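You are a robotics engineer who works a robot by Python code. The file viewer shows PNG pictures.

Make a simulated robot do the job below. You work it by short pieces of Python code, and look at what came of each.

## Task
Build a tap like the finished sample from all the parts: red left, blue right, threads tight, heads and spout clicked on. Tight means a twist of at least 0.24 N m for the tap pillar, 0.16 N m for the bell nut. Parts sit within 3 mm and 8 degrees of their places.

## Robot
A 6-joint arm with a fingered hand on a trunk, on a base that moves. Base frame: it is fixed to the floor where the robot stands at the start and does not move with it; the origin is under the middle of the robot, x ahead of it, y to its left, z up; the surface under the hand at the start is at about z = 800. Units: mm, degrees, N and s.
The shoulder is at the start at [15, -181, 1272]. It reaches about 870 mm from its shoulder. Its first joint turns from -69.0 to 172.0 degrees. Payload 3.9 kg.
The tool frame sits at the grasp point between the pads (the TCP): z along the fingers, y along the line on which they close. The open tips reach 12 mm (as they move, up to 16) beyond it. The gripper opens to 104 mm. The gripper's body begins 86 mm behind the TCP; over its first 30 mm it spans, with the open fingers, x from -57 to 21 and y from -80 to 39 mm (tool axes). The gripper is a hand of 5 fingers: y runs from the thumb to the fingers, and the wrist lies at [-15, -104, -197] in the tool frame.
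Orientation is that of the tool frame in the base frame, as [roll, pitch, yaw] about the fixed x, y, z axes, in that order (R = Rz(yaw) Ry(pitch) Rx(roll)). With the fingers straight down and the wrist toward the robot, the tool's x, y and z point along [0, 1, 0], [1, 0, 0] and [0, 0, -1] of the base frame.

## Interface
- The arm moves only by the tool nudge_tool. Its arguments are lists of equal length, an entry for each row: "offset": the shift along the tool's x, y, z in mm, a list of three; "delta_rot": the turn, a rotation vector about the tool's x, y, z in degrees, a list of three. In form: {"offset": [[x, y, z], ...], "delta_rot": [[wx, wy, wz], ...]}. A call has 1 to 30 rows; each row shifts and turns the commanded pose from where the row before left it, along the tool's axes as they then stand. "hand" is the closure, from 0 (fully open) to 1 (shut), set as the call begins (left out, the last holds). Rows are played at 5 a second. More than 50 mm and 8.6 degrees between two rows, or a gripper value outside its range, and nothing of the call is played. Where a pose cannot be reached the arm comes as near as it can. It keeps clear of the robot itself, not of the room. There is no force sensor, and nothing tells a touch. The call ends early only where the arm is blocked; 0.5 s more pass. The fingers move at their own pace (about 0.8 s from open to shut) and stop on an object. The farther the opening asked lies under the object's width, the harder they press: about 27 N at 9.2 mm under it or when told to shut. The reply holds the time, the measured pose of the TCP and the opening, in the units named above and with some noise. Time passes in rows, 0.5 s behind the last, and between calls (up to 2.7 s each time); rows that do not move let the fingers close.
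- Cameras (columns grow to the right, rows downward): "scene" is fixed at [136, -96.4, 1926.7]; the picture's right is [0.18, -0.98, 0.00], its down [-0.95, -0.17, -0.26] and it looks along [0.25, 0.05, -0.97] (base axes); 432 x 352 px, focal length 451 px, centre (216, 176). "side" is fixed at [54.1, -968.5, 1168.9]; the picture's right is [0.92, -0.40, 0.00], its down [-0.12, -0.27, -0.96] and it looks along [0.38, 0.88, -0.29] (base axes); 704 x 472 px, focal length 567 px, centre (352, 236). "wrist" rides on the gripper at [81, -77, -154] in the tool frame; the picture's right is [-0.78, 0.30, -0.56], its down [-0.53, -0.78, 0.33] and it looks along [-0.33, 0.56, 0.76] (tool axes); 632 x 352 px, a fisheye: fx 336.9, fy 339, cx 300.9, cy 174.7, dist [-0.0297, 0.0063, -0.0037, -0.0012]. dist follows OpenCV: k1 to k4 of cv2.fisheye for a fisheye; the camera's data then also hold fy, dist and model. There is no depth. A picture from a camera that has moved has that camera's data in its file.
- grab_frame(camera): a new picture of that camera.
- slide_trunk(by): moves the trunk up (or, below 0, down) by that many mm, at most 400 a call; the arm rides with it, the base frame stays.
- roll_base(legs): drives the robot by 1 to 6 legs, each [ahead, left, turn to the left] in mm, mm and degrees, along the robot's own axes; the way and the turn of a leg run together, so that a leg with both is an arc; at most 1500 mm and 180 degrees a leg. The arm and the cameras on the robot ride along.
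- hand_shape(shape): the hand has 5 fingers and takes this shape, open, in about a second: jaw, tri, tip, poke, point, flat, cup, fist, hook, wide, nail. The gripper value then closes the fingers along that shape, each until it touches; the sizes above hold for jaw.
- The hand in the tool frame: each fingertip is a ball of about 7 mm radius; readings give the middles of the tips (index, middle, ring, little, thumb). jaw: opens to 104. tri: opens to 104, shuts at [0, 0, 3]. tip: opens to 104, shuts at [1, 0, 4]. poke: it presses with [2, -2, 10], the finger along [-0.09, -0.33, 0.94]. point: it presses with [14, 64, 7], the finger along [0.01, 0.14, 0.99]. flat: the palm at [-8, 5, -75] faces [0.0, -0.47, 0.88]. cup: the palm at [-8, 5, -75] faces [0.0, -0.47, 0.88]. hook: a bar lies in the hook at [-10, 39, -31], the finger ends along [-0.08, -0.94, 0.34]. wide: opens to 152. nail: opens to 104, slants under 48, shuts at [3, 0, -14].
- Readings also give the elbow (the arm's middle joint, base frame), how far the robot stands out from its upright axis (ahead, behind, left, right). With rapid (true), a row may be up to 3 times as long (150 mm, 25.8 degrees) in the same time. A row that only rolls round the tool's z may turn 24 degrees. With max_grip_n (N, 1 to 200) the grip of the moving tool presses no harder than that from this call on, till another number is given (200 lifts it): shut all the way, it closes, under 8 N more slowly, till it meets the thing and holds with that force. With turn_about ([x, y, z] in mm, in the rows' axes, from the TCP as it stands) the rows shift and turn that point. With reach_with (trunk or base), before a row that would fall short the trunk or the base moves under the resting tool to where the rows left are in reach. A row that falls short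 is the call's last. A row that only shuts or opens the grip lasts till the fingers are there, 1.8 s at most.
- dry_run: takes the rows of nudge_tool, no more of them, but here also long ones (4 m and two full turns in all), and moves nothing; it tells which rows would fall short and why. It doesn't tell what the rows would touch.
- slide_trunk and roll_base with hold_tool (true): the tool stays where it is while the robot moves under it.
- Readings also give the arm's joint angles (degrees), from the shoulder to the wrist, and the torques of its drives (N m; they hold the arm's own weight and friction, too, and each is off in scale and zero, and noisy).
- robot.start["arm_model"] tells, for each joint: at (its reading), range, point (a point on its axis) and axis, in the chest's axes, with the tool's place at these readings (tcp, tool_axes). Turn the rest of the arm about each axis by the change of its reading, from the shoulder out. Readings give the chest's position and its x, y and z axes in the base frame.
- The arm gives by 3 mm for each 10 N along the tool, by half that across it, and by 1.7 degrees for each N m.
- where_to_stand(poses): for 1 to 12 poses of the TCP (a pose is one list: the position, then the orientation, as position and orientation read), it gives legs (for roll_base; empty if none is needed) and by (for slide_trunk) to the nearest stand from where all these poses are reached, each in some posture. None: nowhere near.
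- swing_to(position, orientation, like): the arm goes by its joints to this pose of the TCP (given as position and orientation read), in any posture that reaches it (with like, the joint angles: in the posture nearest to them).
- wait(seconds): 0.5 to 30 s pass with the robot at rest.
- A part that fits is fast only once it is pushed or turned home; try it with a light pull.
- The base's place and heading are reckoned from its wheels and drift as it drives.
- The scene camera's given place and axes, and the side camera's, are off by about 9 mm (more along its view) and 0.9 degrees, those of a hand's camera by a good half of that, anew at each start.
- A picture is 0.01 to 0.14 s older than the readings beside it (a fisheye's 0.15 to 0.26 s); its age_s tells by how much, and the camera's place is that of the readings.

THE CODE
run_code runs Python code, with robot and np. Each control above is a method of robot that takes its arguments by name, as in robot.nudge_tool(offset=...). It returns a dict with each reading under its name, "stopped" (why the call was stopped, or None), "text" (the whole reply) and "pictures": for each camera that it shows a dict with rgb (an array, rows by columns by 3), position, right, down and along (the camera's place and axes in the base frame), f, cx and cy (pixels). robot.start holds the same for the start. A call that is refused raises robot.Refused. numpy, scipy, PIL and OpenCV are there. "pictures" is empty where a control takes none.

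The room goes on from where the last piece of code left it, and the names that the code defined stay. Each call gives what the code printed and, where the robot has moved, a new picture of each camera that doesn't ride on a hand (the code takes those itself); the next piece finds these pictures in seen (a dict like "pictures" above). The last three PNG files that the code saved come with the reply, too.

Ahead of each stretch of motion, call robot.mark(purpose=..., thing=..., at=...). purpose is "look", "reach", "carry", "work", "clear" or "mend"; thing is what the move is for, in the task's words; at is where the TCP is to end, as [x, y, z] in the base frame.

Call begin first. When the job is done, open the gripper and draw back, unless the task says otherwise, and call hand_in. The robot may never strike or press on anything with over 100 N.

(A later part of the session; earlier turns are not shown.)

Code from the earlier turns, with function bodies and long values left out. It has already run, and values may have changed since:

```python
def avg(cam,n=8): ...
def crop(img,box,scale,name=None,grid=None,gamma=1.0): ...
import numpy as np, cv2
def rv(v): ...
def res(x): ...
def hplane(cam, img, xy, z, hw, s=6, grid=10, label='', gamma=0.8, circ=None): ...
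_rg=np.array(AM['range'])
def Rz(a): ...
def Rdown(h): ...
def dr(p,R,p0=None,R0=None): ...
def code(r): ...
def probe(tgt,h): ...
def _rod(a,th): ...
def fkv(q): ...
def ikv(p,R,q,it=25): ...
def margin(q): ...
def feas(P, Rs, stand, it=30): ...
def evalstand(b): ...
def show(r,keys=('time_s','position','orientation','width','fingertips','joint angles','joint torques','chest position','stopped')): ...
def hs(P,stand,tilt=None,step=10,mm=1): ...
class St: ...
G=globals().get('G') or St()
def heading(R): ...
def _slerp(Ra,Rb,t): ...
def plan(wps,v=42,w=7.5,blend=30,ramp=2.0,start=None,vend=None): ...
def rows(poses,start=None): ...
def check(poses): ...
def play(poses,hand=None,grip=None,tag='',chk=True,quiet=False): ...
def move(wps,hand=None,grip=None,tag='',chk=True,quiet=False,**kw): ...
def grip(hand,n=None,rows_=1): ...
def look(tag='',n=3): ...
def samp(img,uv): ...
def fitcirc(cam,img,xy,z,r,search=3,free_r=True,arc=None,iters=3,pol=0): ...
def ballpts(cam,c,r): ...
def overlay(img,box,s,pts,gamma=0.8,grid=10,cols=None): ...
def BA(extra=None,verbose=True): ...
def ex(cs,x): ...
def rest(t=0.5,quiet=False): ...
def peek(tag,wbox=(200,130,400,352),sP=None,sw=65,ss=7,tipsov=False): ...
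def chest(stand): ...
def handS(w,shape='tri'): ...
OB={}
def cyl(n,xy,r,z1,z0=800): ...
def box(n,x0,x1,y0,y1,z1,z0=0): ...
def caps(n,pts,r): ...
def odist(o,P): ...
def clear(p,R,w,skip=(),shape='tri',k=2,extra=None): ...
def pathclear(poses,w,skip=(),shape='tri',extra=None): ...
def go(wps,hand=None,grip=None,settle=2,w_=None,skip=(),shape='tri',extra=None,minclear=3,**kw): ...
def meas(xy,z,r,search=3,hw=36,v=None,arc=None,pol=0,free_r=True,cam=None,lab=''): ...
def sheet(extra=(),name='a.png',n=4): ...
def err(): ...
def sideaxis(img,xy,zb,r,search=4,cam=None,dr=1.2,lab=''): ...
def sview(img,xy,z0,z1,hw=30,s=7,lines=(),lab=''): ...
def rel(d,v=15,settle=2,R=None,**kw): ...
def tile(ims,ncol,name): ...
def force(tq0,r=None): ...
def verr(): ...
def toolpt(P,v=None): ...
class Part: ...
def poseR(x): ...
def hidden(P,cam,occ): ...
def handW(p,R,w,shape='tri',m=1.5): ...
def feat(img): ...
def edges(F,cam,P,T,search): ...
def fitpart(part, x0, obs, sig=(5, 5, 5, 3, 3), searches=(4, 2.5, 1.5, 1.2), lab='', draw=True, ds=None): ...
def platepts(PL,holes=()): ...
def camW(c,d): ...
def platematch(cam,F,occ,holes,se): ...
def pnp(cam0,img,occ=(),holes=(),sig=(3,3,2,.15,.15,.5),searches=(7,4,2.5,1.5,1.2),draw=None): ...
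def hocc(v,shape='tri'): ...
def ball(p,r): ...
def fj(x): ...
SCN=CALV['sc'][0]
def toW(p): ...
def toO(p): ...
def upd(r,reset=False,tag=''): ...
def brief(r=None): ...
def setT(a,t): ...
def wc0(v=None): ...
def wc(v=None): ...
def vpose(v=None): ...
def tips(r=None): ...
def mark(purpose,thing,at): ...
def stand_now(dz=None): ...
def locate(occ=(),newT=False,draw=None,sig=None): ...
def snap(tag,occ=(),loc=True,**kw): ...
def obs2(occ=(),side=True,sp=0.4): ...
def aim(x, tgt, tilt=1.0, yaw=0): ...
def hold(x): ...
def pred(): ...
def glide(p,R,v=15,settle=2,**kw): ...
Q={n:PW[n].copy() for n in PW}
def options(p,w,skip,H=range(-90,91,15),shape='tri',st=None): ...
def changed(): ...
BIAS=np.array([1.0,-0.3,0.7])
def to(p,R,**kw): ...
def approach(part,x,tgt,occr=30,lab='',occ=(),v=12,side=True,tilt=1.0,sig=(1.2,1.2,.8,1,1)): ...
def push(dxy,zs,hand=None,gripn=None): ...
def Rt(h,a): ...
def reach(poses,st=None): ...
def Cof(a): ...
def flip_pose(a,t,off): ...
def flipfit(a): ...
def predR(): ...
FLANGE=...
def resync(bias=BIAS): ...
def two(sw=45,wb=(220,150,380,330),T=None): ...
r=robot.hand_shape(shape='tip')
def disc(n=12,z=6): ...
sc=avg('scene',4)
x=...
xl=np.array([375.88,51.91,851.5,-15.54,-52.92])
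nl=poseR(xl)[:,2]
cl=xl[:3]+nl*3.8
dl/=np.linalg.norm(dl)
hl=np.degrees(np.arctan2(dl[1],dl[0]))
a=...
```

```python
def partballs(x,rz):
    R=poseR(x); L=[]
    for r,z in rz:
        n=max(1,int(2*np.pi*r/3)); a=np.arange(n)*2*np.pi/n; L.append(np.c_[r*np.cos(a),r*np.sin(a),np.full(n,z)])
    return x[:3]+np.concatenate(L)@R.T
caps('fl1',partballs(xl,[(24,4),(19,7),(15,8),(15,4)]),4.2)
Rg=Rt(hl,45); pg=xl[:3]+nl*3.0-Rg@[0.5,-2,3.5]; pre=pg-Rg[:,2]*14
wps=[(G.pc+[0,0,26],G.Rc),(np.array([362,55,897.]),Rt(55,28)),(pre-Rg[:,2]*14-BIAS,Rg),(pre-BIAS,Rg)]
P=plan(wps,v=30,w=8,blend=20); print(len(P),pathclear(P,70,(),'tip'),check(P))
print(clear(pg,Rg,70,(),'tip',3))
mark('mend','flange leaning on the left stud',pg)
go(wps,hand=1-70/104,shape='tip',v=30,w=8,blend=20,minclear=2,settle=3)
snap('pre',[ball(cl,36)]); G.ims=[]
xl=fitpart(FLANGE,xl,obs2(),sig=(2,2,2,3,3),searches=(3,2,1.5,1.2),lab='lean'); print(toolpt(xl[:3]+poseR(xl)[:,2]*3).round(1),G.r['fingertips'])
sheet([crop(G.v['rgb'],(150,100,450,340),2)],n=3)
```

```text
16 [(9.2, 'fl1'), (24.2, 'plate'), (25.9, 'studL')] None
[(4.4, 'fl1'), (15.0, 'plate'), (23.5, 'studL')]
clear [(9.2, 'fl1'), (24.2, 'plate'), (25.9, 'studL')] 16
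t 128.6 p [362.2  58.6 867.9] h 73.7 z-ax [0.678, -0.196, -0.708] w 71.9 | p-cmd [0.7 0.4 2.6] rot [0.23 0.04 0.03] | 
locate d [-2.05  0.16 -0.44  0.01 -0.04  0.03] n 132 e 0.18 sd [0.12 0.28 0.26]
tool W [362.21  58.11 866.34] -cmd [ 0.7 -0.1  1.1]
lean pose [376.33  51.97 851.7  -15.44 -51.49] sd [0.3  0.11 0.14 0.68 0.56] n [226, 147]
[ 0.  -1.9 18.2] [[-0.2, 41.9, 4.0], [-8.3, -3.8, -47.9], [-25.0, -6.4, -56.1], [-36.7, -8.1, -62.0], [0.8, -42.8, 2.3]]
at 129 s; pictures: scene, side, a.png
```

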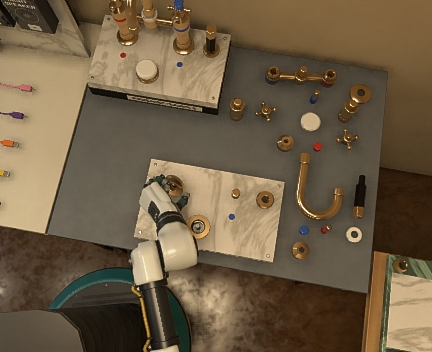

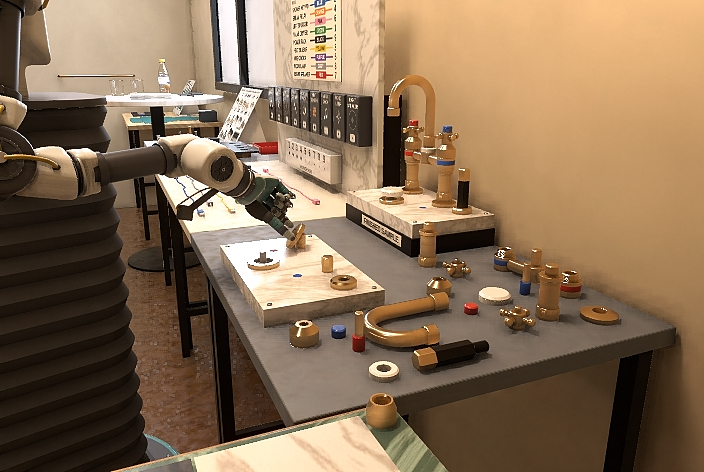

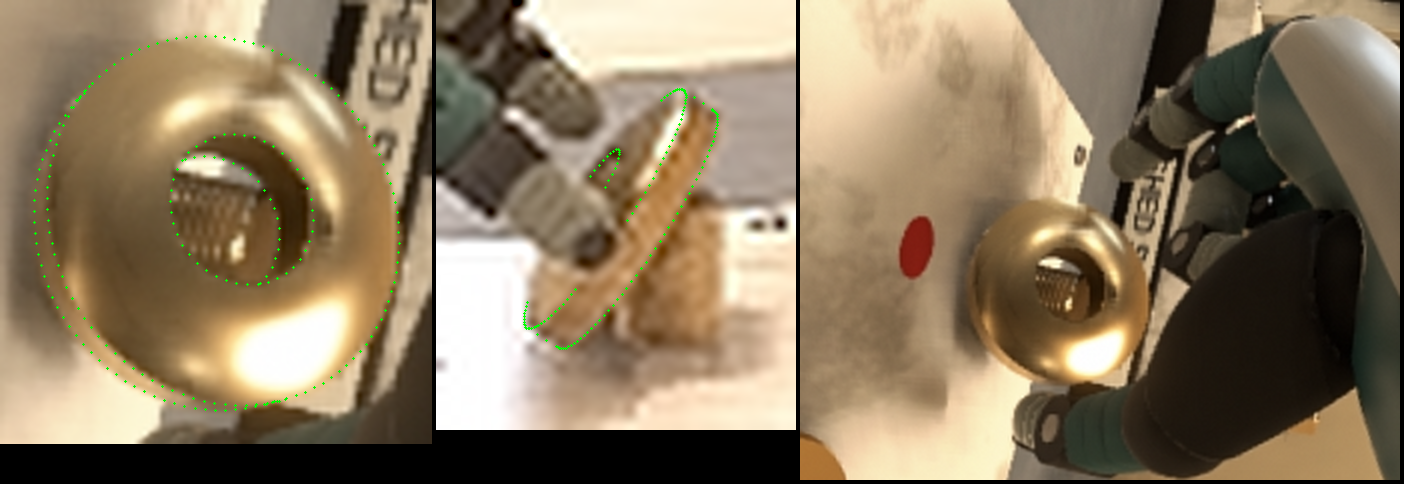

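```python
d=toolpt(xl[:3]+poseR(xl)[:,2]*2.6)-[0.4,-2,3.2]; print(d)
rel(G.Rc@d,v=12,settle=1); grip(0.7,9)
snap('g',[ball(cl,36)]); G.ims=[]
x=fitpart(FLANGE,xl,obs2(),sig=(2,2,2,3,3),searches=(3,2,1.5,1.2),lab='held'); hold(x); print(G.r['fingertips'])
T=tips(); print('tips in flange',((T[[0,4]]-x[:3])@poseR(x)).round(1))
sheet([crop(G.v['rgb'],(150,100,450,340),2)],n=3)
```

```text
[-0.44  0.06 15.38]
t 129.8 p [373.9  56.2 856.1] h 73.6 z-ax [0.678, -0.198, -0.708] w 71.9 | p-cmd [1.6 1.1 1.4] rot [ 0.16  0.06 -0.04] | 
t 131.2 p [373.5  55.8 855.7] h 73.6 z-ax [0.678, -0.198, -0.708] w 48.9 | p-cmd [1.2 0.7 1. ] rot [ 0.16  0.06 -0.04] | 
locate d [-0.31 -0.99 -1.21  0.02 -0.02  0.04] n 103 e 0.12 sd [0.11 0.28 0.27]
tool W [373.03  55.68 856.49] -cmd [0.7 0.6 1.8]
held pose [376.68  52.71 851.86 -17.85 -49.78] sd [0.36 0.15 0.16 0.73 0.61] n [171, 121]
in hand [ 0.2  -1.83  6.34] [ 0.14  0.05 -0.99]
[[-0.3, 29.2, 3.9], [-9.2, -4.2, -52.9], [-24.8, -6.4, -61.1], [-36.1, -7.8, -67.4], [0.7, -34.0, 3.1]]
tips in flange [[ 10.2  29.1   3.8]
 [ -9.9 -30.7   1.8]]
at 131 s; pictures: scene, side, a.png
```

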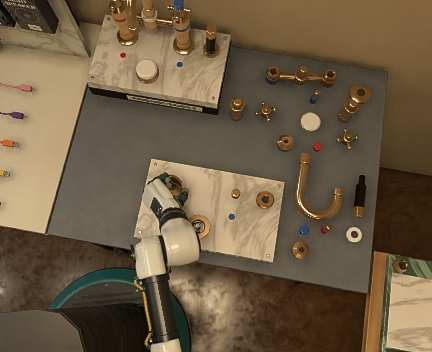

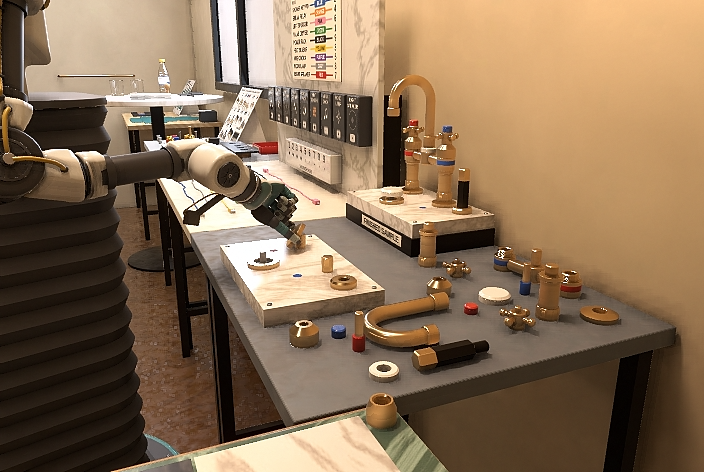

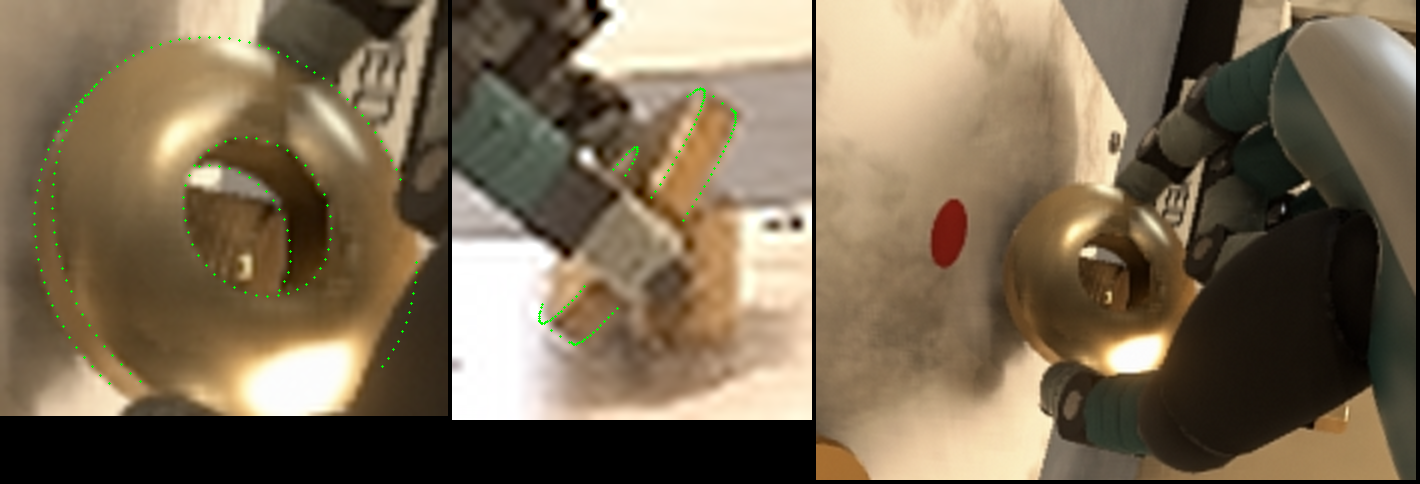

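```python
xf=x
def toolfor(x,tgt,frac=1.0,yaw=0):
    # commanded pose bringing held part to tgt with tilt reduced by frac
    n=poseR(x)[:,2]; ax=np.cross(n,[0,0,1]); s=np.linalg.norm(ax); ang=np.degrees(np.arctan2(s,n[2])); dR=Rz(yaw)@rv(ax/max(s,1e-9)*ang*frac); p,R=vpose()
    return np.array(tgt,float)+dR@(p-x[:3])-(p-G.pc), dR@G.Rc
wps=[toolfor(xf,xf[:3]+[-4,1.2,11],0.15),toolfor(xf,[376,51,873],0.6),toolfor(xf,[382.3,50,866],1.0)]
P=plan(wps,v=14,w=6,blend=8); p,R=vpose(); off=p-G.pc
L=np.concatenate([np.c_[r*np.cos(a:=np.arange(60)*np.pi/30),r*np.sin(a),np.zeros(60)] for r in (11,14,18,23,28)])
R0=G.Rc.T@poseR(xf)
print([round(float(odist(OB['studL'],pp+off+RR@G.hp+L@(RR@R0).T).min()),1) for pp,RR in P])
mark('mend','flange onto the left stud',wps[-1][0])
go(wps,shape='tip',v=14,w=6,blend=8,skip=('fl1',),settle=3)
snap('fl',[ball(pred()[:3]+[0,0,6],34)]); xp=pred(); print(xp.round(2))
xf=fitpart(FLANGE,xp,obs2(),sig=(1.5,1.5,1.5,3,3),searches=(3,2,1.5,1)); hold(xf)
sheet([sview(G.sd['rgb'],(382.3,50),825,900,45,5),crop(G.v['rgb'],(200,130,400,340),2)],n=4)
```

```text
[0.1, 4.4, 7.2, 8.0, 9.4, 11.6, 11.9, 10.4, 9.1, 8.3, 8.1]
clear [(13.2, 'studL'), (14.2, 'plate'), (44.2, 'table')] 11
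t 134.8 p [386.1  51.3 871.9] h 72.2 z-ax [-0.119, 0.085, -0.989] w 48.5 | p-cmd [3.  0.7 1.3] rot [-0.05  0.19 -0.11] | 
locate d [-0.49  1.76 -0.37  0.01  0.    0.04] n 122 e 0.11 sd [0.36 0.36 0.3 ]
tool W [384.14  51.21 871.43] -cmd [1.1 0.6 0.9]
[382.64  50.09 865.1    0.09   0.22]
 pose [383.14  49.5  865.09  -0.59  -0.95] sd [0.2  0.22 0.35 0.62 0.61] n [157, 131]
in hand [-0.44 -2.23  6.24] [ 0.16  0.05 -0.99]
at 135 s; pictures: scene, side, a.png
```

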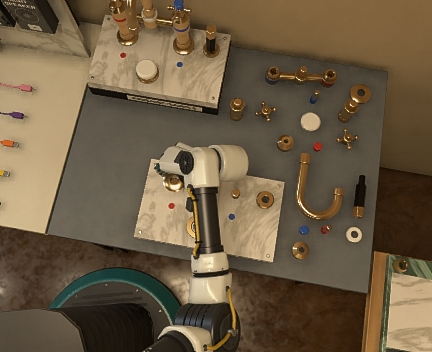

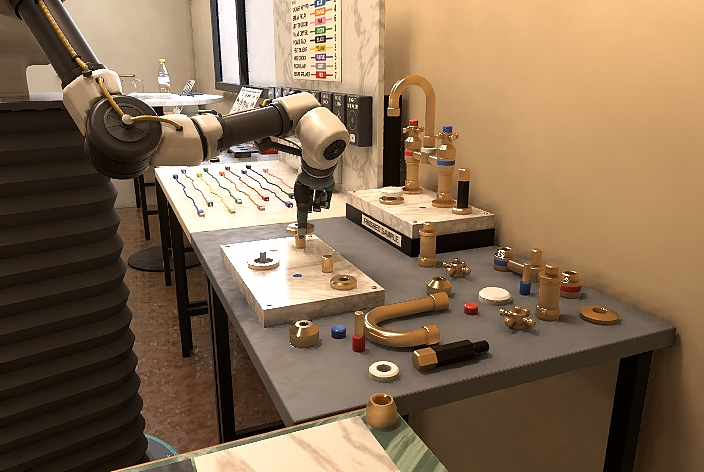

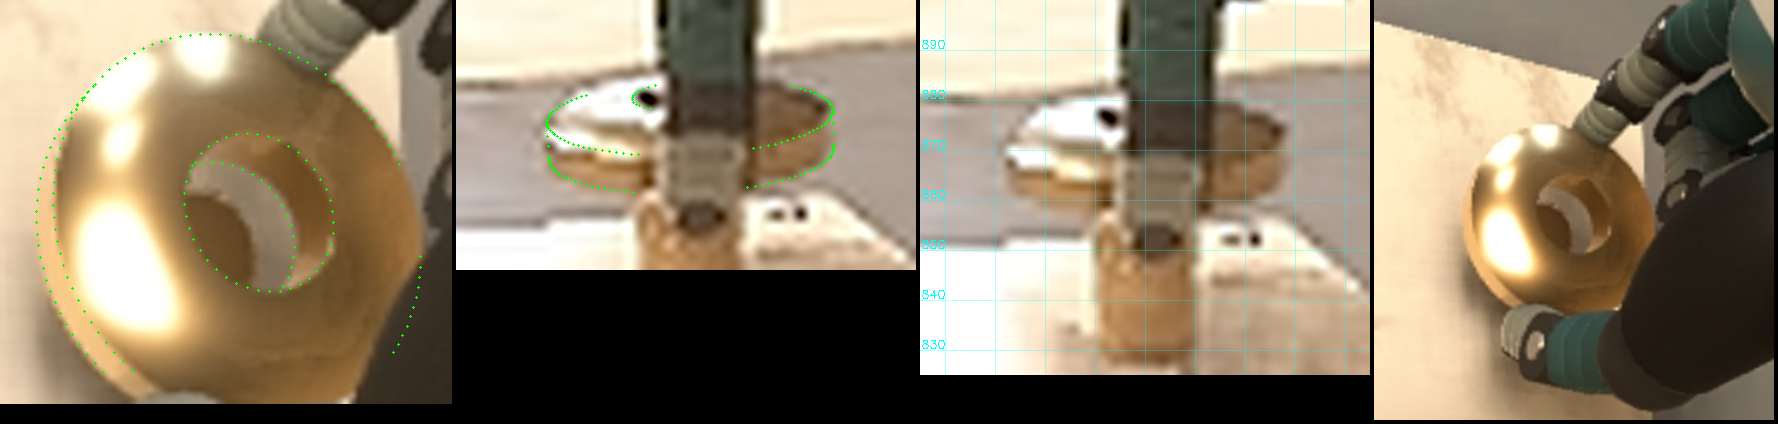

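```python
mark('carry','flange onto the left stud',[383,51,842])
push([-0.7,0.4],[3,6,9,12,15,15])
snap('fl',[ball(pred()[:3]+[0,0,6],34)]); xp=pred(); print(xp.round(2))
xf=fitpart(FLANGE,xp,obs2(),sig=(1.5,1.5,1.5,3,3),searches=(3,2,1.5,1)); hold(xf); print(tips()[[0,4]].round(1))
sheet([sview(G.sd['rgb'],(382.3,50),825,900,45,5),crop(G.v['rgb'],(200,130,400,340),2)],n=4)
```

```text
t 136.1 p [385.1  52.  857.2] h 72.3 z-ax [-0.117, 0.086, -0.989] w 48.5 | p-cmd [2.7 1.  1.6] rot [ 0.02  0.07 -0.02] | 
force [-0.3 -0.3  2. ] give [-0.3  0.3  0.3]
locate d [-1.4   0.06  1.57  0.    0.02  0.03] n 117 e 0.11 sd [0.34 0.34 0.27]
tool W [384.    51.53 858.28] -cmd [1.7 0.6 2.7]
[382.99  49.81 851.94  -0.65  -0.93]
 pose [383.33  51.06 850.     0.15  -1.13] sd [0.2  0.22 0.34 0.62 0.62] n [164, 138]
in hand [-0.66 -1.04  8.22] [ 0.16  0.04 -0.99]
[[393.1  81.3 855.8]
 [372.6  19.7 853.7]]
at 136 s; pictures: scene, side, a.png
```

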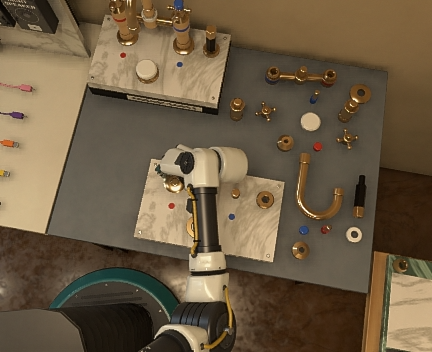

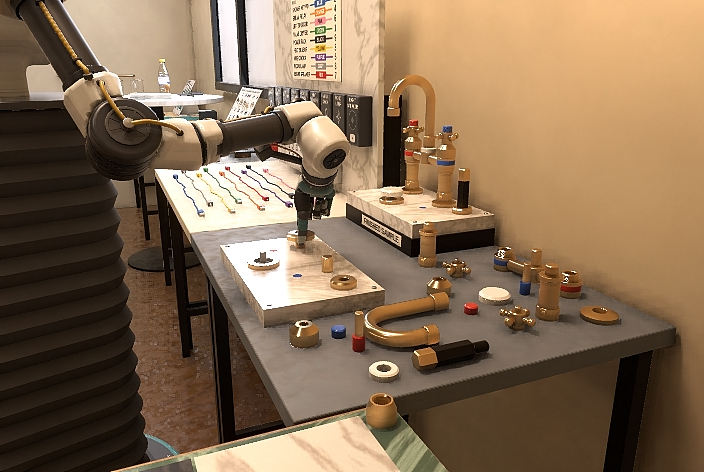

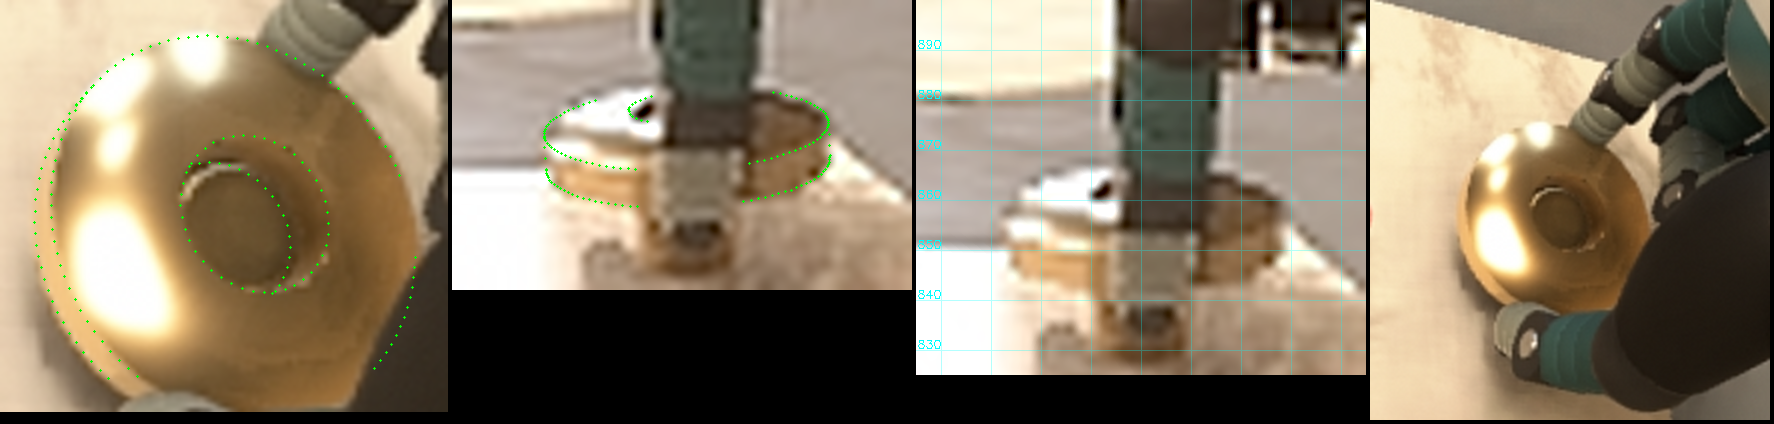

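```python
push([-0.4,-0.3],[5,10,13,14.5,14.5])
mark('clear','flange on the left stud',[400,40,930])
grip(1-68/104)
cyl('fl1',(382.3,50),28,842)
print(hs((605.6,-65,865),stand_now()),hs((382.3,50,905),stand_now()),hs((382.3,50,935),stand_now()))
options((605.6,-65,862),55,('pil1',),H=range(-60,61,15))
print(OB['pil1'])
s=avg('side',4); G.ims=[]
sheet([sview(s['rgb'],(382.3,50),820,880,45,6),sview(s['rgb'],Q['pil1'],790,900,35,6),sview(s['rgb'],Q['pil2'],790,900,35,6)],n=3)
```

```text
t 137.3 p [383.2  51.4 842.8] h 72.3 z-ax [-0.117, 0.086, -0.989] w 48.5 | p-cmd [1.2 0.7 1.7] rot [ 0.02  0.07 -0.02] | 
force [ 1.1  0.2 -0.1] give [-1.5 -0.3  0.1]
t 138.9 p [382.3  50.3 843. ] h 72.2 z-ax [-0.119, 0.085, -0.989] w 70.6 | p-cmd [ 0.4 -0.4  1.9] rot [-0.05  0.19 -0.11] | 
[(-20, 0)] [(-100, 120)] [(-90, 110)]
reach [(-20, 0)] [(-60, -41.2, 'sampletap'), (-45, -10.3, 'sampletap'), (-30, 20.6, 'sampletap'), (-15, 34.3, 'head1'), (0, 32.4, 'sample'), (15, 19.9, 'sample'), (30, 9.0, 'sample'), (45, 0.6, 'sample'), (60, -3.9, 'sample')]
('c', array([605.62, -65.  ]), 17.5, 800, 885)
at 139 s; pictures: scene, side, a.png
```

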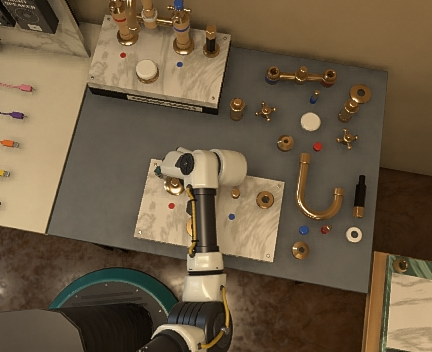

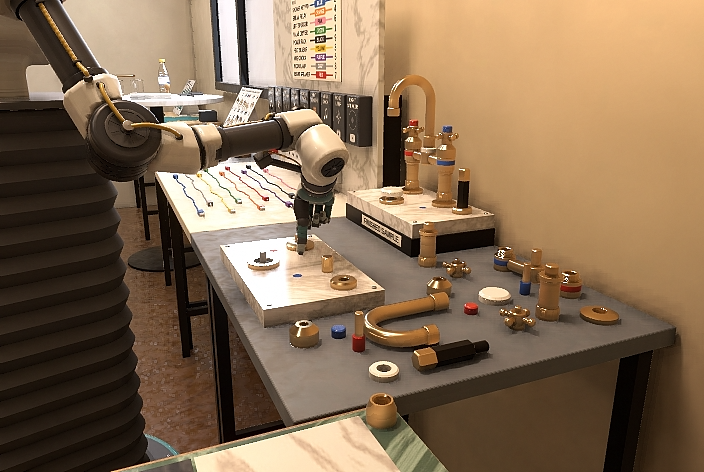

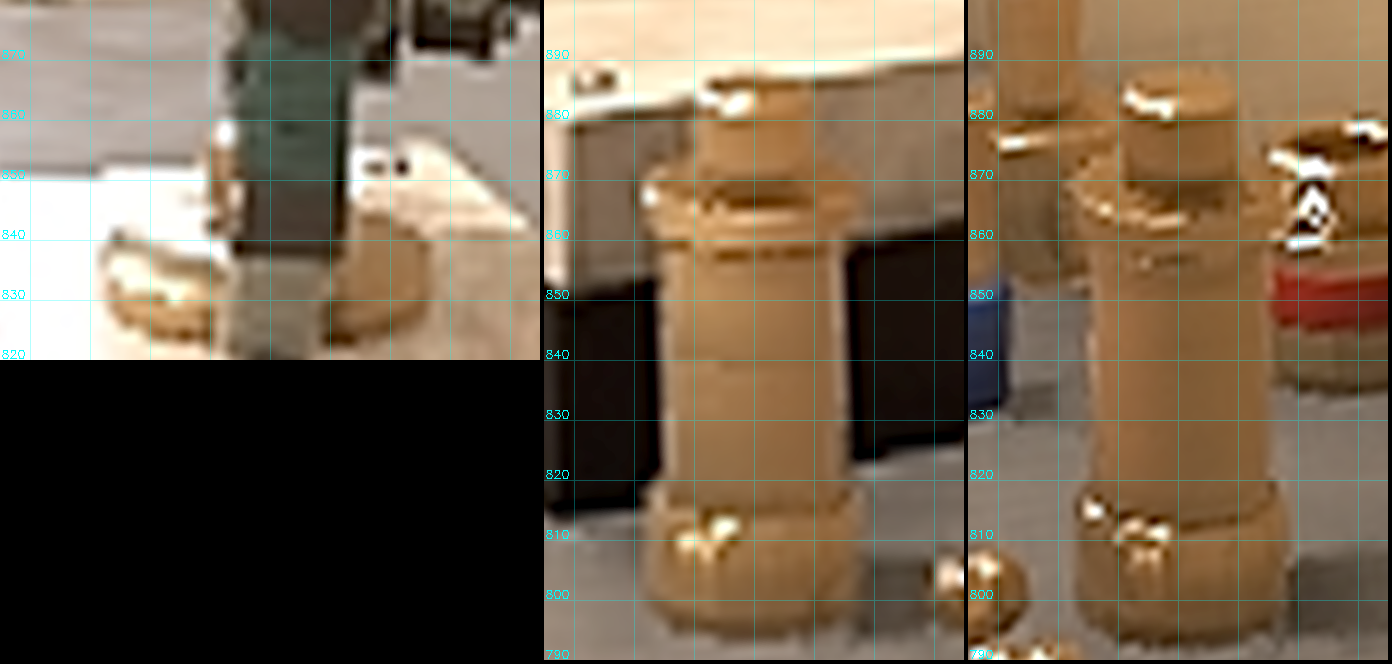

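```python
print(stand_now())
for dz in (75,40,0,-40,-80):
    print(dz,hs((605.6,-65,858),stand_now(dz),step=5,mm=3),hs((605.6,-65,915),stand_now(dz),step=5,mm=3),hs((382.3,50,900),stand_now(dz),step=5,mm=3),hs((382.3,50,925),stand_now(dz),step=5,mm=3))
m,q=reach([((605.6,-65,858),Rdown(h)) for h in (-20,-10,0)]); print(m,q.round(0))
m,q=reach([((382.3,50,910),Rdown(h)) for h in range(120,-111,-20)]); print(np.c_[range(120,-111,-20),m,q.round(0)])
```

```text
(np.float64(-103.80993829955032), np.float64(241.2725842455659), 15.75, 75.46391752577324)
75 [(-15, -5)] [(-50, 25)] [(-95, 115)] [(-90, 115)]
40 [(-45, 20)] [(-60, 35)] [(-85, 115)] [(-80, 110)]
0 [(-60, 35)] [(-70, 45)] [(-80, 110)] [(-70, 110)]
-40 [(-70, 40)] [(-75, 50)] [(-65, 110)] [(-60, 105)]
-80 [(-75, 50)] [(-80, 55)] [(-50, 105)] [(-25, 105)]
[2. 4. 3.] [[ 44.  19.   0.  30.  -3. -42.  29.]
 [ 43.  20.   0.  32.   8. -41.  12.]
 [ 45.  22.   0.  31.  19. -41.  -5.]]
[[ 120.    1.   23.   27.    0.   83.   64. -114.  -94.]
 [ 100.   16.   15.   32.    0.   91.   69.  -99.  -75.]
 [  80.   31.    7.   35.    0.  100.   67.  -84.  -56.]
 [  60.   37.   -0.   36.    0.  107.   58.  -73.  -34.]
 [  40.   31.   -5.   32.    0.  113.   41.  -69.  -13.]
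 [  20.   28.   -6.   23.    0.  115.   21.  -70.    6.]
 [   0.   18.   -4.   14.    0.  114.    1.  -74.   21.]
 [ -20.   11.   -1.    5.    0.  110.  -16.  -79.   36.]
 [ -40.    6.    3.   -0.    0.  104.  -30.  -85.   52.]
 [ -60.    5.    8.   -3.    0.   97.  -39.  -93.   69.]
 [ -80.    5.   14.   -4.    0.   88.  -42. -104.   87.]
 [-100.    1.   20.   -3.    0.   80.  -39. -114.  105.]]
at 139 s; pictures: none, as the robot has not moved
```

```python
PILLAR=Part([(10,0),(17,0),(17.5,.6),(17.5,16.5),(15,19),(15,61),(17.5,64),(17.5,69.3),(16.8,70),(9.5,70),(9.5,83.5),(8.6,84.5),(0,84.5),(0,20),(10,20)],circ=[(17.4,.2),(17.5,16.6),(17.3,69.6),(9.2,84.1),(9.5,70)],sil=[((17.5,1),(17.5,16)),((15,20),(15,60)),((17.5,64.5),(17.5,69)),((9.5,71),(9.5,83))])
pg=np.array([605.6,-65,851.5]); Rg=Rdown(-10)
wps=[(G.pc+[0,0,45],G.Rc),(np.array([500,0,925.]),Rdown(20)),(pg+[0,0,55]-BIAS,Rg)]
P=plan(wps)+plan([(pg-BIAS,Rg)],start=wps[-1]); print(check(P),pathclear(plan(wps),70,(),'tip'),clear(pg+[0,0,55],Rg,104),clear(pg,Rg,56,('pil1',)))
mark('reach','tap pillar',pg)
go(wps,shape='tip',minclear=2,skip=('fl1',))
r=robot.hand_shape(shape='tri'); upd(r); G.shape='tri'; G.hand=0
snap('pil1',loc=False); G.ims=[]
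xp1=fitpart(PILLAR,[605.6,-65,800,0,0],obs2(),sig=(4,4,1,.3,.3),lab='pil1'); print(toolpt(xp1[:3]+[0,0,48]).round(1))
sheet([crop(G.v['rgb'],(0,0,632,352),1)],n=3)
```

```text
None [(0.2, 'plate'), (5.8, 'fl1'), (11.3, 'studL')] [(37.9, 'pil1'), (44.2, 'sampletap')] [(32.0, 'head1'), (38.8, 'sample')]
clear [(0.1, 'plate'), (11.3, 'studL'), (14.0, 'pil1')] 14
Traceback (most recent call last):
  File "code95", line 6, in <module>
    go(wps,shape='tip',minclear=2,skip=('fl1',))
    ~~^^^^^^^^^^^^^^^^^^^^^^^^^^^^^^^^^^^^^^^^^^
  File "code39", line 5, in go
    if pc[0][0]<minclear: raise RuntimeError('too close')
                          ^^^^^^^^^^^^^^^^^^^^^^^^^^^^^^^
RuntimeError: too close
at 139 s; pictures: scene, side
```

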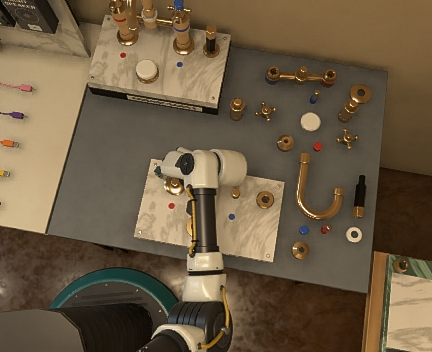

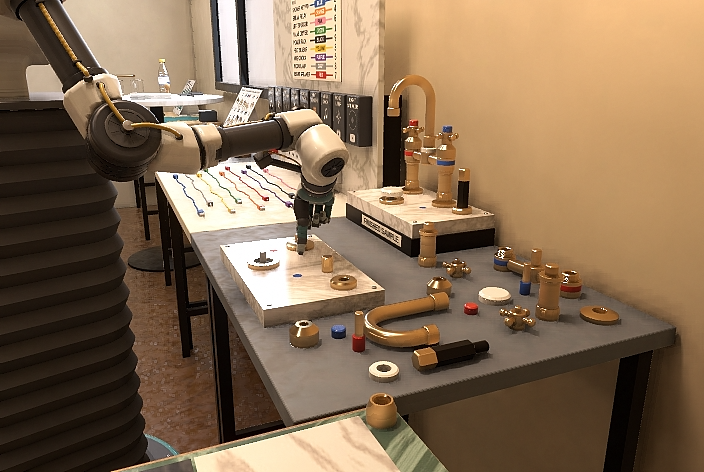

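```python
go(wps,shape='tip',minclear=2,skip=('fl1','plate'))
r=robot.hand_shape(shape='tri'); upd(r); G.shape='tri'; G.hand=0
snap('pil1',loc=False); G.ims=[]
xp1=fitpart(PILLAR,[605.6,-65,800,0,0],obs2(),sig=(4,4,1,.3,.3),lab='pil1'); print(toolpt(xp1[:3]+[0,0,48]).round(1))
sheet([crop(G.v['rgb'],(0,0,632,352),1)],n=3)
```

```text
clear [(11.3, 'studL'), (14.0, 'pil1'), (17.5, 'sampletap')] 14
t 142.9 p [606.1 -63.5 907.3] h -9.8 z-ax [-0.002, 0.0, -1.0] w 67.7 | p-cmd [1.5 1.2 1.5] rot [0.02 0.1  0.15] | 
tool W [605.44 -63.88 905.46] -cmd [ 0.8  0.8 -0.3]
pil1 pose [604.76 -64.59 799.88   0.1    0.14] sd [0.2  0.24 0.24 0.2  0.18] n [246, 274]
[-0.7 -0.3 57.6]
at 144 s; pictures: scene, side, a.png
```

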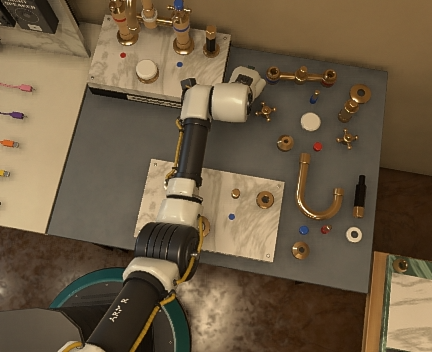

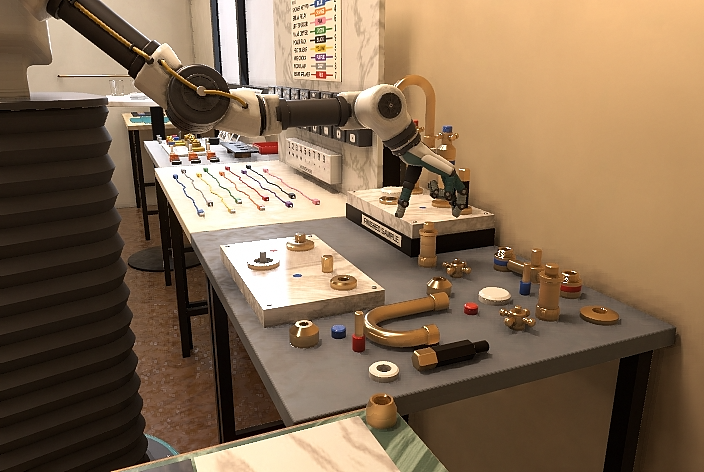

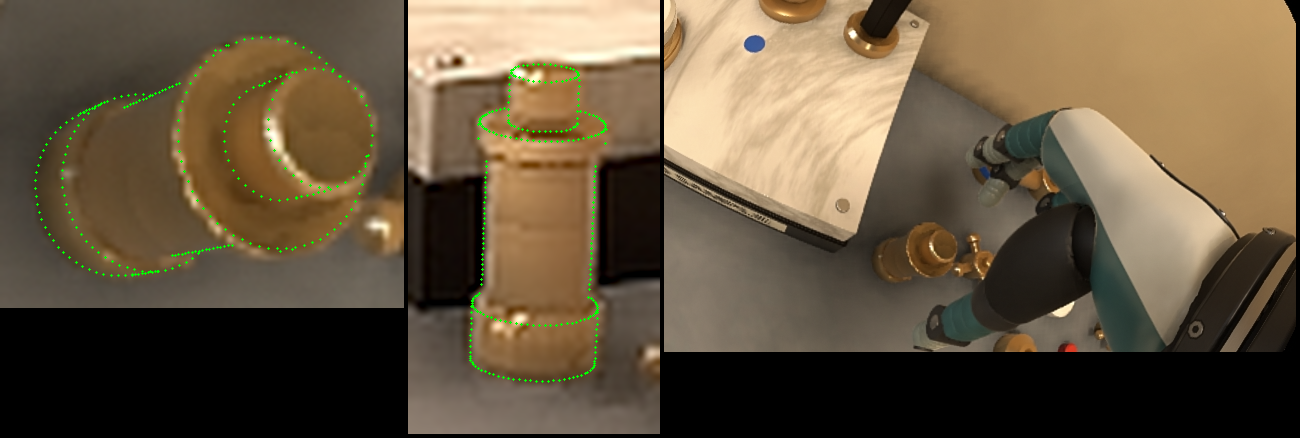

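```python
d=toolpt(xp1[:3]+[0,0,48])-[0,0,3.5]
go([(G.pc+G.Rc@d,G.Rc)],hand=1-54/104,skip=('pil1',),v=25,settle=1)
grip(1.0,14)
snap('pil1g',loc=False); G.ims=[]
xp1=fitpart(PILLAR,xp1,obs2(),sig=(2,2,1,1.5,1.5),searches=(3,2,1.5,1),lab='pil1'); hold(xp1); print(G.r['fingertips'])
sheet([crop(G.v['rgb'],(200,130,400,340),2),sview(G.sd['rgb'],xp1,790,910,50,4)],n=4)
```

```text
clear [(31.3, 'head1'), (38.7, 'sample'), (40.2, 'table')] 5
t 145.4 p [609.5 -64.7 852.3] h -9.8 z-ax [-0.002, 0.0, -1.0] w 53.4 | p-cmd [5.4 0.6 0.6] rot [0.02 0.1  0.15] | 
t 148.1 p [609.7 -64.9 851.9] h -9.8 z-ax [-0.002, 0.0, -1.0] w 20.4 | p-cmd [5.6 0.4 0.2] rot [0.02 0.1  0.15] | 
tool W [609.23 -64.11 852.77] -cmd [5.1 1.3 1.1]
pil1 pose [604.73 -64.44 800.42   1.17   1.05] sd [0.19 0.23 0.27 0.22 0.19] n [206, 223]
in hand [-1.05 -4.16 52.37] [-0.02  0.02 -1.  ]
[[9.1, 12.9, 3.4], [-9.8, 14.4, 4.3], [-24.4, -6.3, -62.3], [-36.8, -7.2, -69.2], [-0.3, -24.0, 3.6]]
at 148 s; pictures: scene, side, a.png
```

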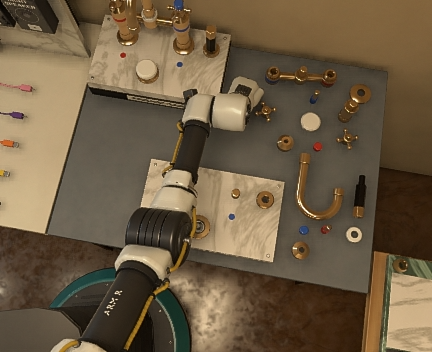

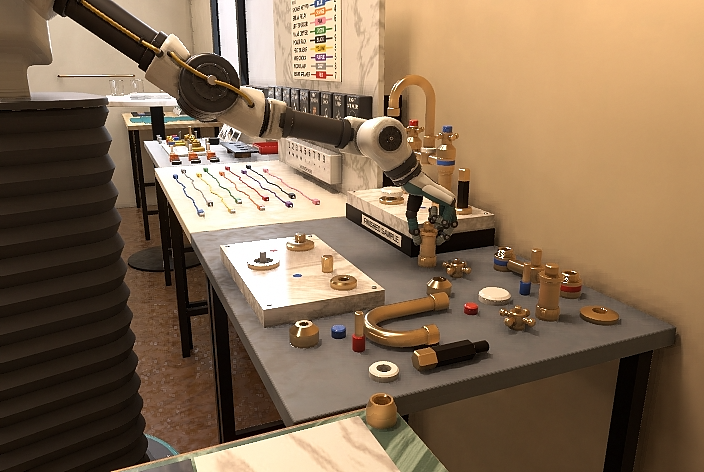

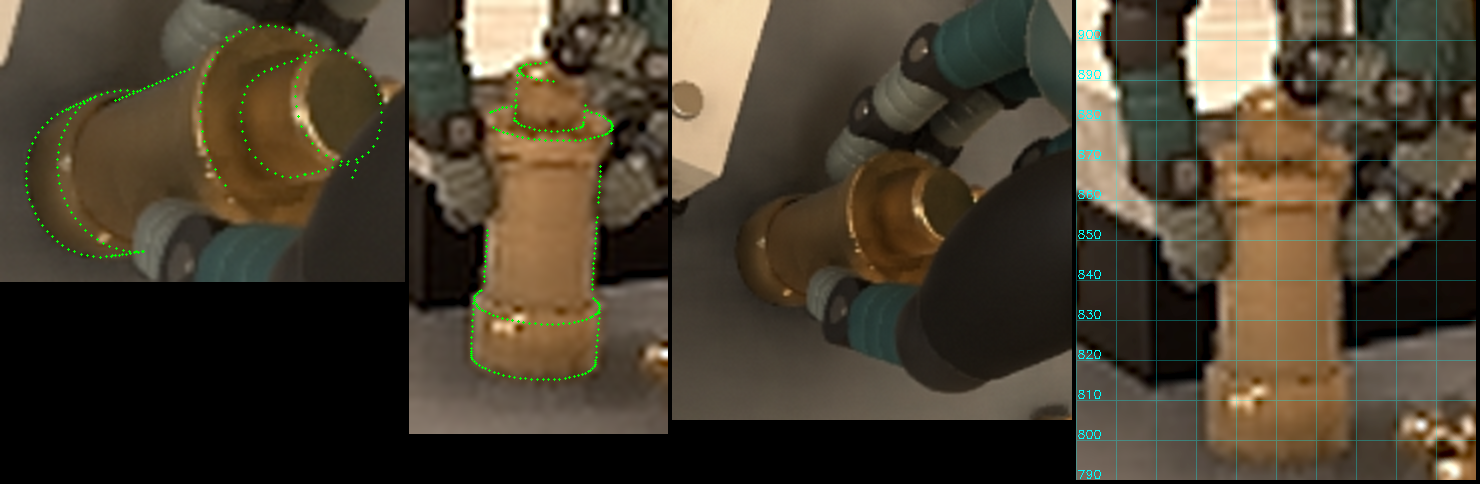

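```python
def heldballs(hp,zs_r): return [[hp[0],hp[1],hp[2]-z,r] for z,r in zs_r]
EX=heldballs(G.hp,[(15,21),(40,16)])
OB.pop('pil1')
Re=Rdown(108); pe=np.array([382.3,50,876])-Re@np.array([0,-2,52.4])
wps=[(G.pc+[-6,0,62],G.Rc),(np.array([500,-20,935.]),Rdown(25)),(pe-BIAS,Re)]
mark('carry','tap pillar onto the left stud',pe-[0,0,18])
go(wps,skip=('table',),extra=EX,w_=22,settle=3,w=8.2)
snap('p',[ball(pred()[:3]+[0,0,15],26),ball(pred()[:3]+[0,0,55],26)]); xp=pred(); print(xp.round(2))
xp1=fitpart(PILLAR,xp,obs2(),sig=(3,3,1.5,2,2),searches=(4,3,2,1.5,1)); hold(xp1); print(G.r['fingertips'],stand_now())
sheet([crop(G.v['rgb'],(200,130,400,340),2),sview(G.sd['rgb'],(382.3,50),825,975,50,4)],n=4)
```

```text
clear [(11.3, 'studL'), (25.8, 'sample'), (27.3, 'fl1')] 18
t 153.0 p [382.7  52.1 928.4] h 107.9 z-ax [-0.001, 0.002, -1.0] w 20.6 | p-cmd [ 2.  -0.1  0.7] rot [ 0.1   0.03 -0.15] | 
locate d [-2.26  0.29  1.51  0.04  0.08  0.01] n 156 e 0.10 sd [0.41 0.42 0.26]
tool W [382.52  51.79 929.25] -cmd [ 1.8 -0.4  1.5]
[384.59  48.22 876.87  -1.19   0.9 ]
 pose [383.79  47.94 877.05  -2.07   2.82] sd [0.19 0.26 0.35 0.25 0.19] n [199, 202]
in hand [-0.21 -4.18 52.18] [-0.05  0.02 -1.  ]
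[[8.3, 13.0, 4.2], [-8.3, 15.3, 4.4], [-25.4, -3.8, -64.9], [-37.0, -5.7, -71.0], [0.0, -22.9, 3.3]] (np.float64(-103.80993829955032), np.float64(241.2725842455659), 15.75, 74.22680412371135)
at 153 s; pictures: scene, side, a.png
```

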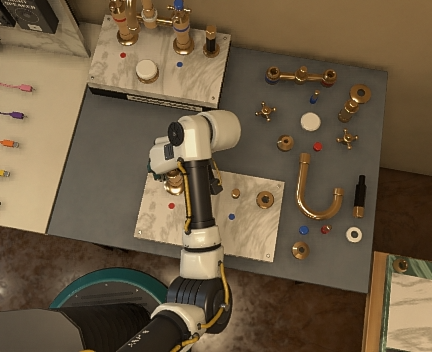

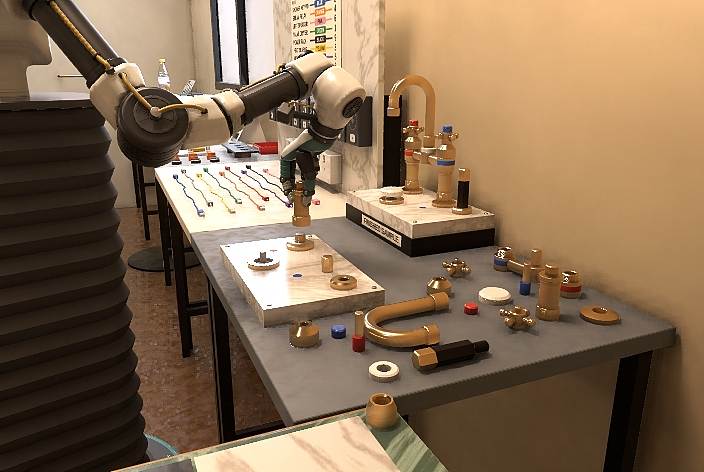

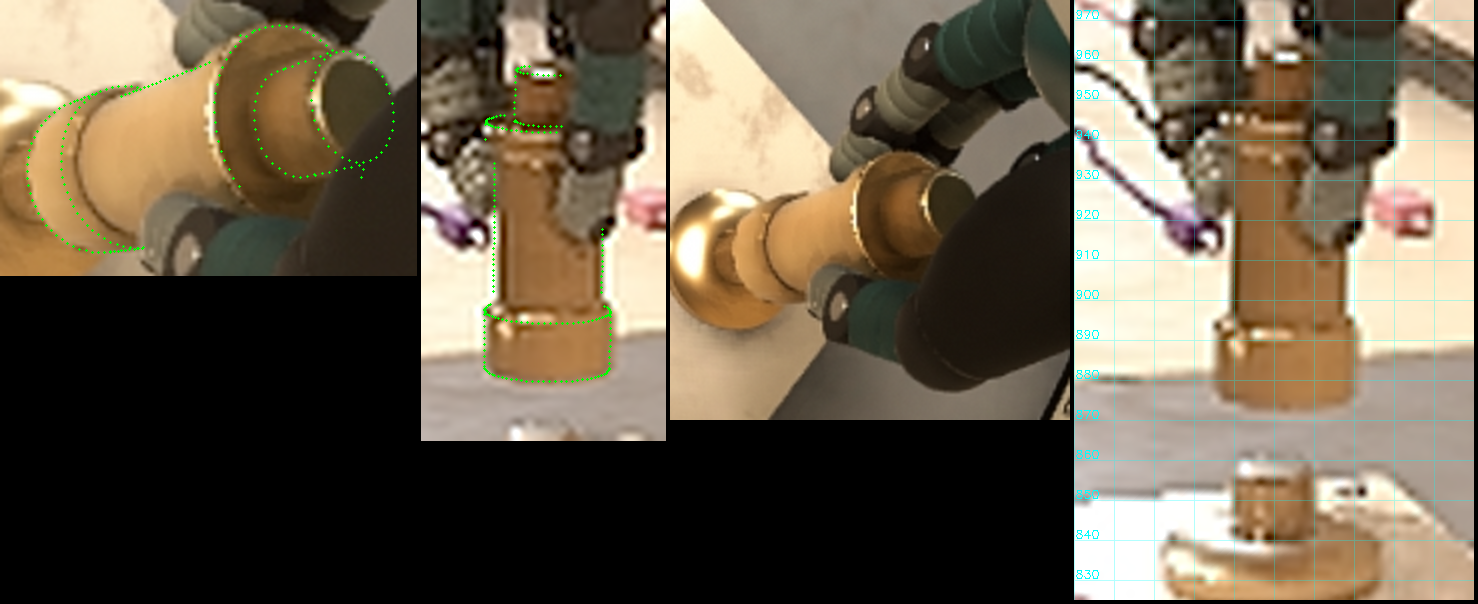

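```python
def pocc(): q=pred(); return [ball(q[:3]+[0,0,15],26),ball(q[:3]+[0,0,55],26)]
def approach2(part,x,tgt,occf,lab='',v=12,side=True,tilt=1.0,sig=(1.2,1.2,.8,1,1),yaw=0,occ=()):
    p,R=aim(x,tgt,tilt,yaw); glide(p,R,v=v,settle=3)
    snap(lab,occf()); xp=pred(); print('pred',xp.round(2))
    x=fitpart(part,xp,obs2(occ,side),sig=sig,searches=(2,1.5,1),lab=lab); hold(x); return x
xp1=approach2(PILLAR,xp1,[382.3,50,861.5],pocc,'p')
sheet([crop(G.v['rgb'],(200,130,400,340),2),sview(G.sd['rgb'],(382.3,50),825,955,40,5)],n=4)
```

```text
t 154.4 p [378.7  51.8 914.5] h 107.9 z-ax [0.051, 0.036, -0.998] w 20.8 | p-cmd [ 2.1 -0.6  2.3] rot [ 0.03 -0.08 -0.12] | 
locate d [-0.33  0.31 -0.24  0.02  0.02  0.02] n 133 e 0.12 sd [0.38 0.4  0.26]
tool W [378.48  51.75 914.14] -cmd [ 1.9 -0.6  2. ]
pred [382.48  49.79 861.98   0.    -0.18]
p pose [382.17  49.58 862.64   0.37  -0.06] sd [0.19 0.27 0.34 0.24 0.19] n [197, 200]
in hand [ 0.12 -4.27 51.5 ] [-0.05  0.01 -1.  ]
at 154 s; pictures: scene, side, a.png
```

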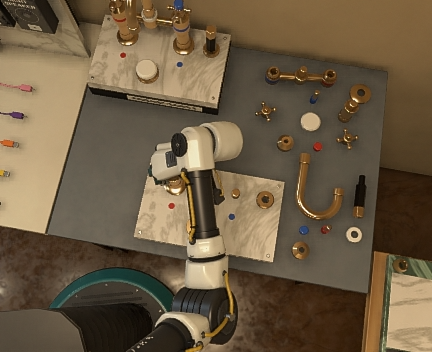

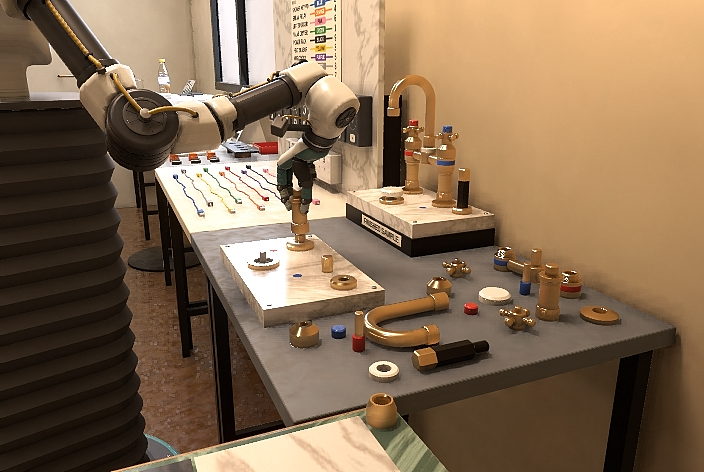

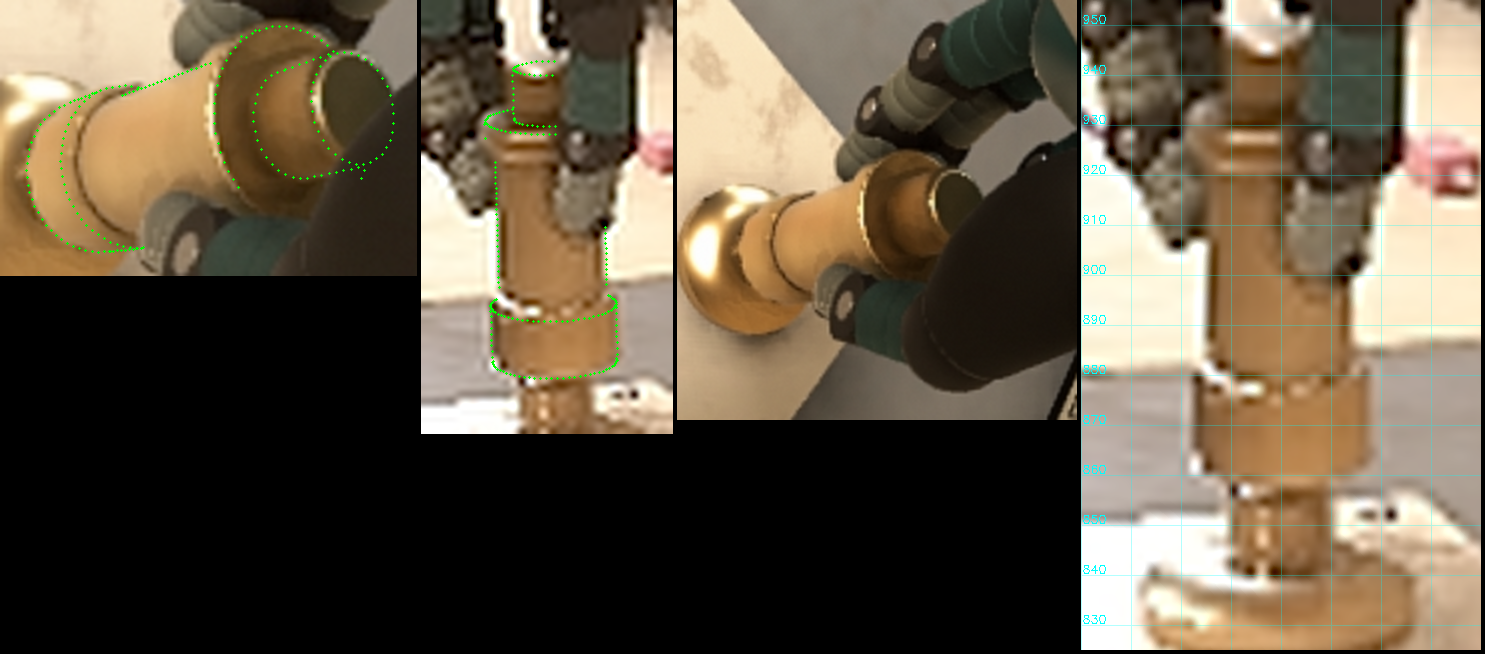

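```python
def refit(part,occf,lab='',sig=(1.2,1.2,2,1,1),x0=None,occ=(),side=True,se=(3,2,1.5,1)):
    snap(lab,occf()); xp=pred() if x0 is None else x0; print('pred',np.round(xp,2))
    x=fitpart(part,xp,obs2(occ,side),sig=sig,searches=se,lab=lab); hold(x); return x
push([0.1,0.3],[3,6,8.5,10.5,10.5,10.5])
xp1=refit(PILLAR,pocc)
sheet([crop(G.v['rgb'],(200,130,400,340),2),sview(G.sd['rgb'],(382.3,50),825,955,40,5)],n=4)
```

```text
t 155.7 p [378.   53.6 902.9] h 107.8 z-ax [0.051, 0.036, -0.998] w 20.9 | p-cmd [1.3 0.9 1.2] rot [ 0.03 -0.08 -0.22] | 
force [ 0.5 -0.8  0.3] give [-0.8  1.5 -1.1]
locate d [-0.94 -1.06 -0.31 -0.01  0.03 -0.04] n 126 e 0.10 sd [0.36 0.38 0.28]
tool W [377.49  52.73 903.04] -cmd [0.8 0.  1.4]
pred [381.24  50.55 851.54   0.36  -0.13]
 pose [381.46  50.31 851.84   0.13  -0.56] sd [0.23 0.31 0.41 0.26 0.21] n [186, 198]
in hand [-0.04 -4.56 51.21] [-0.05  0.02 -1.  ]
at 156 s; pictures: scene, side, a.png
```

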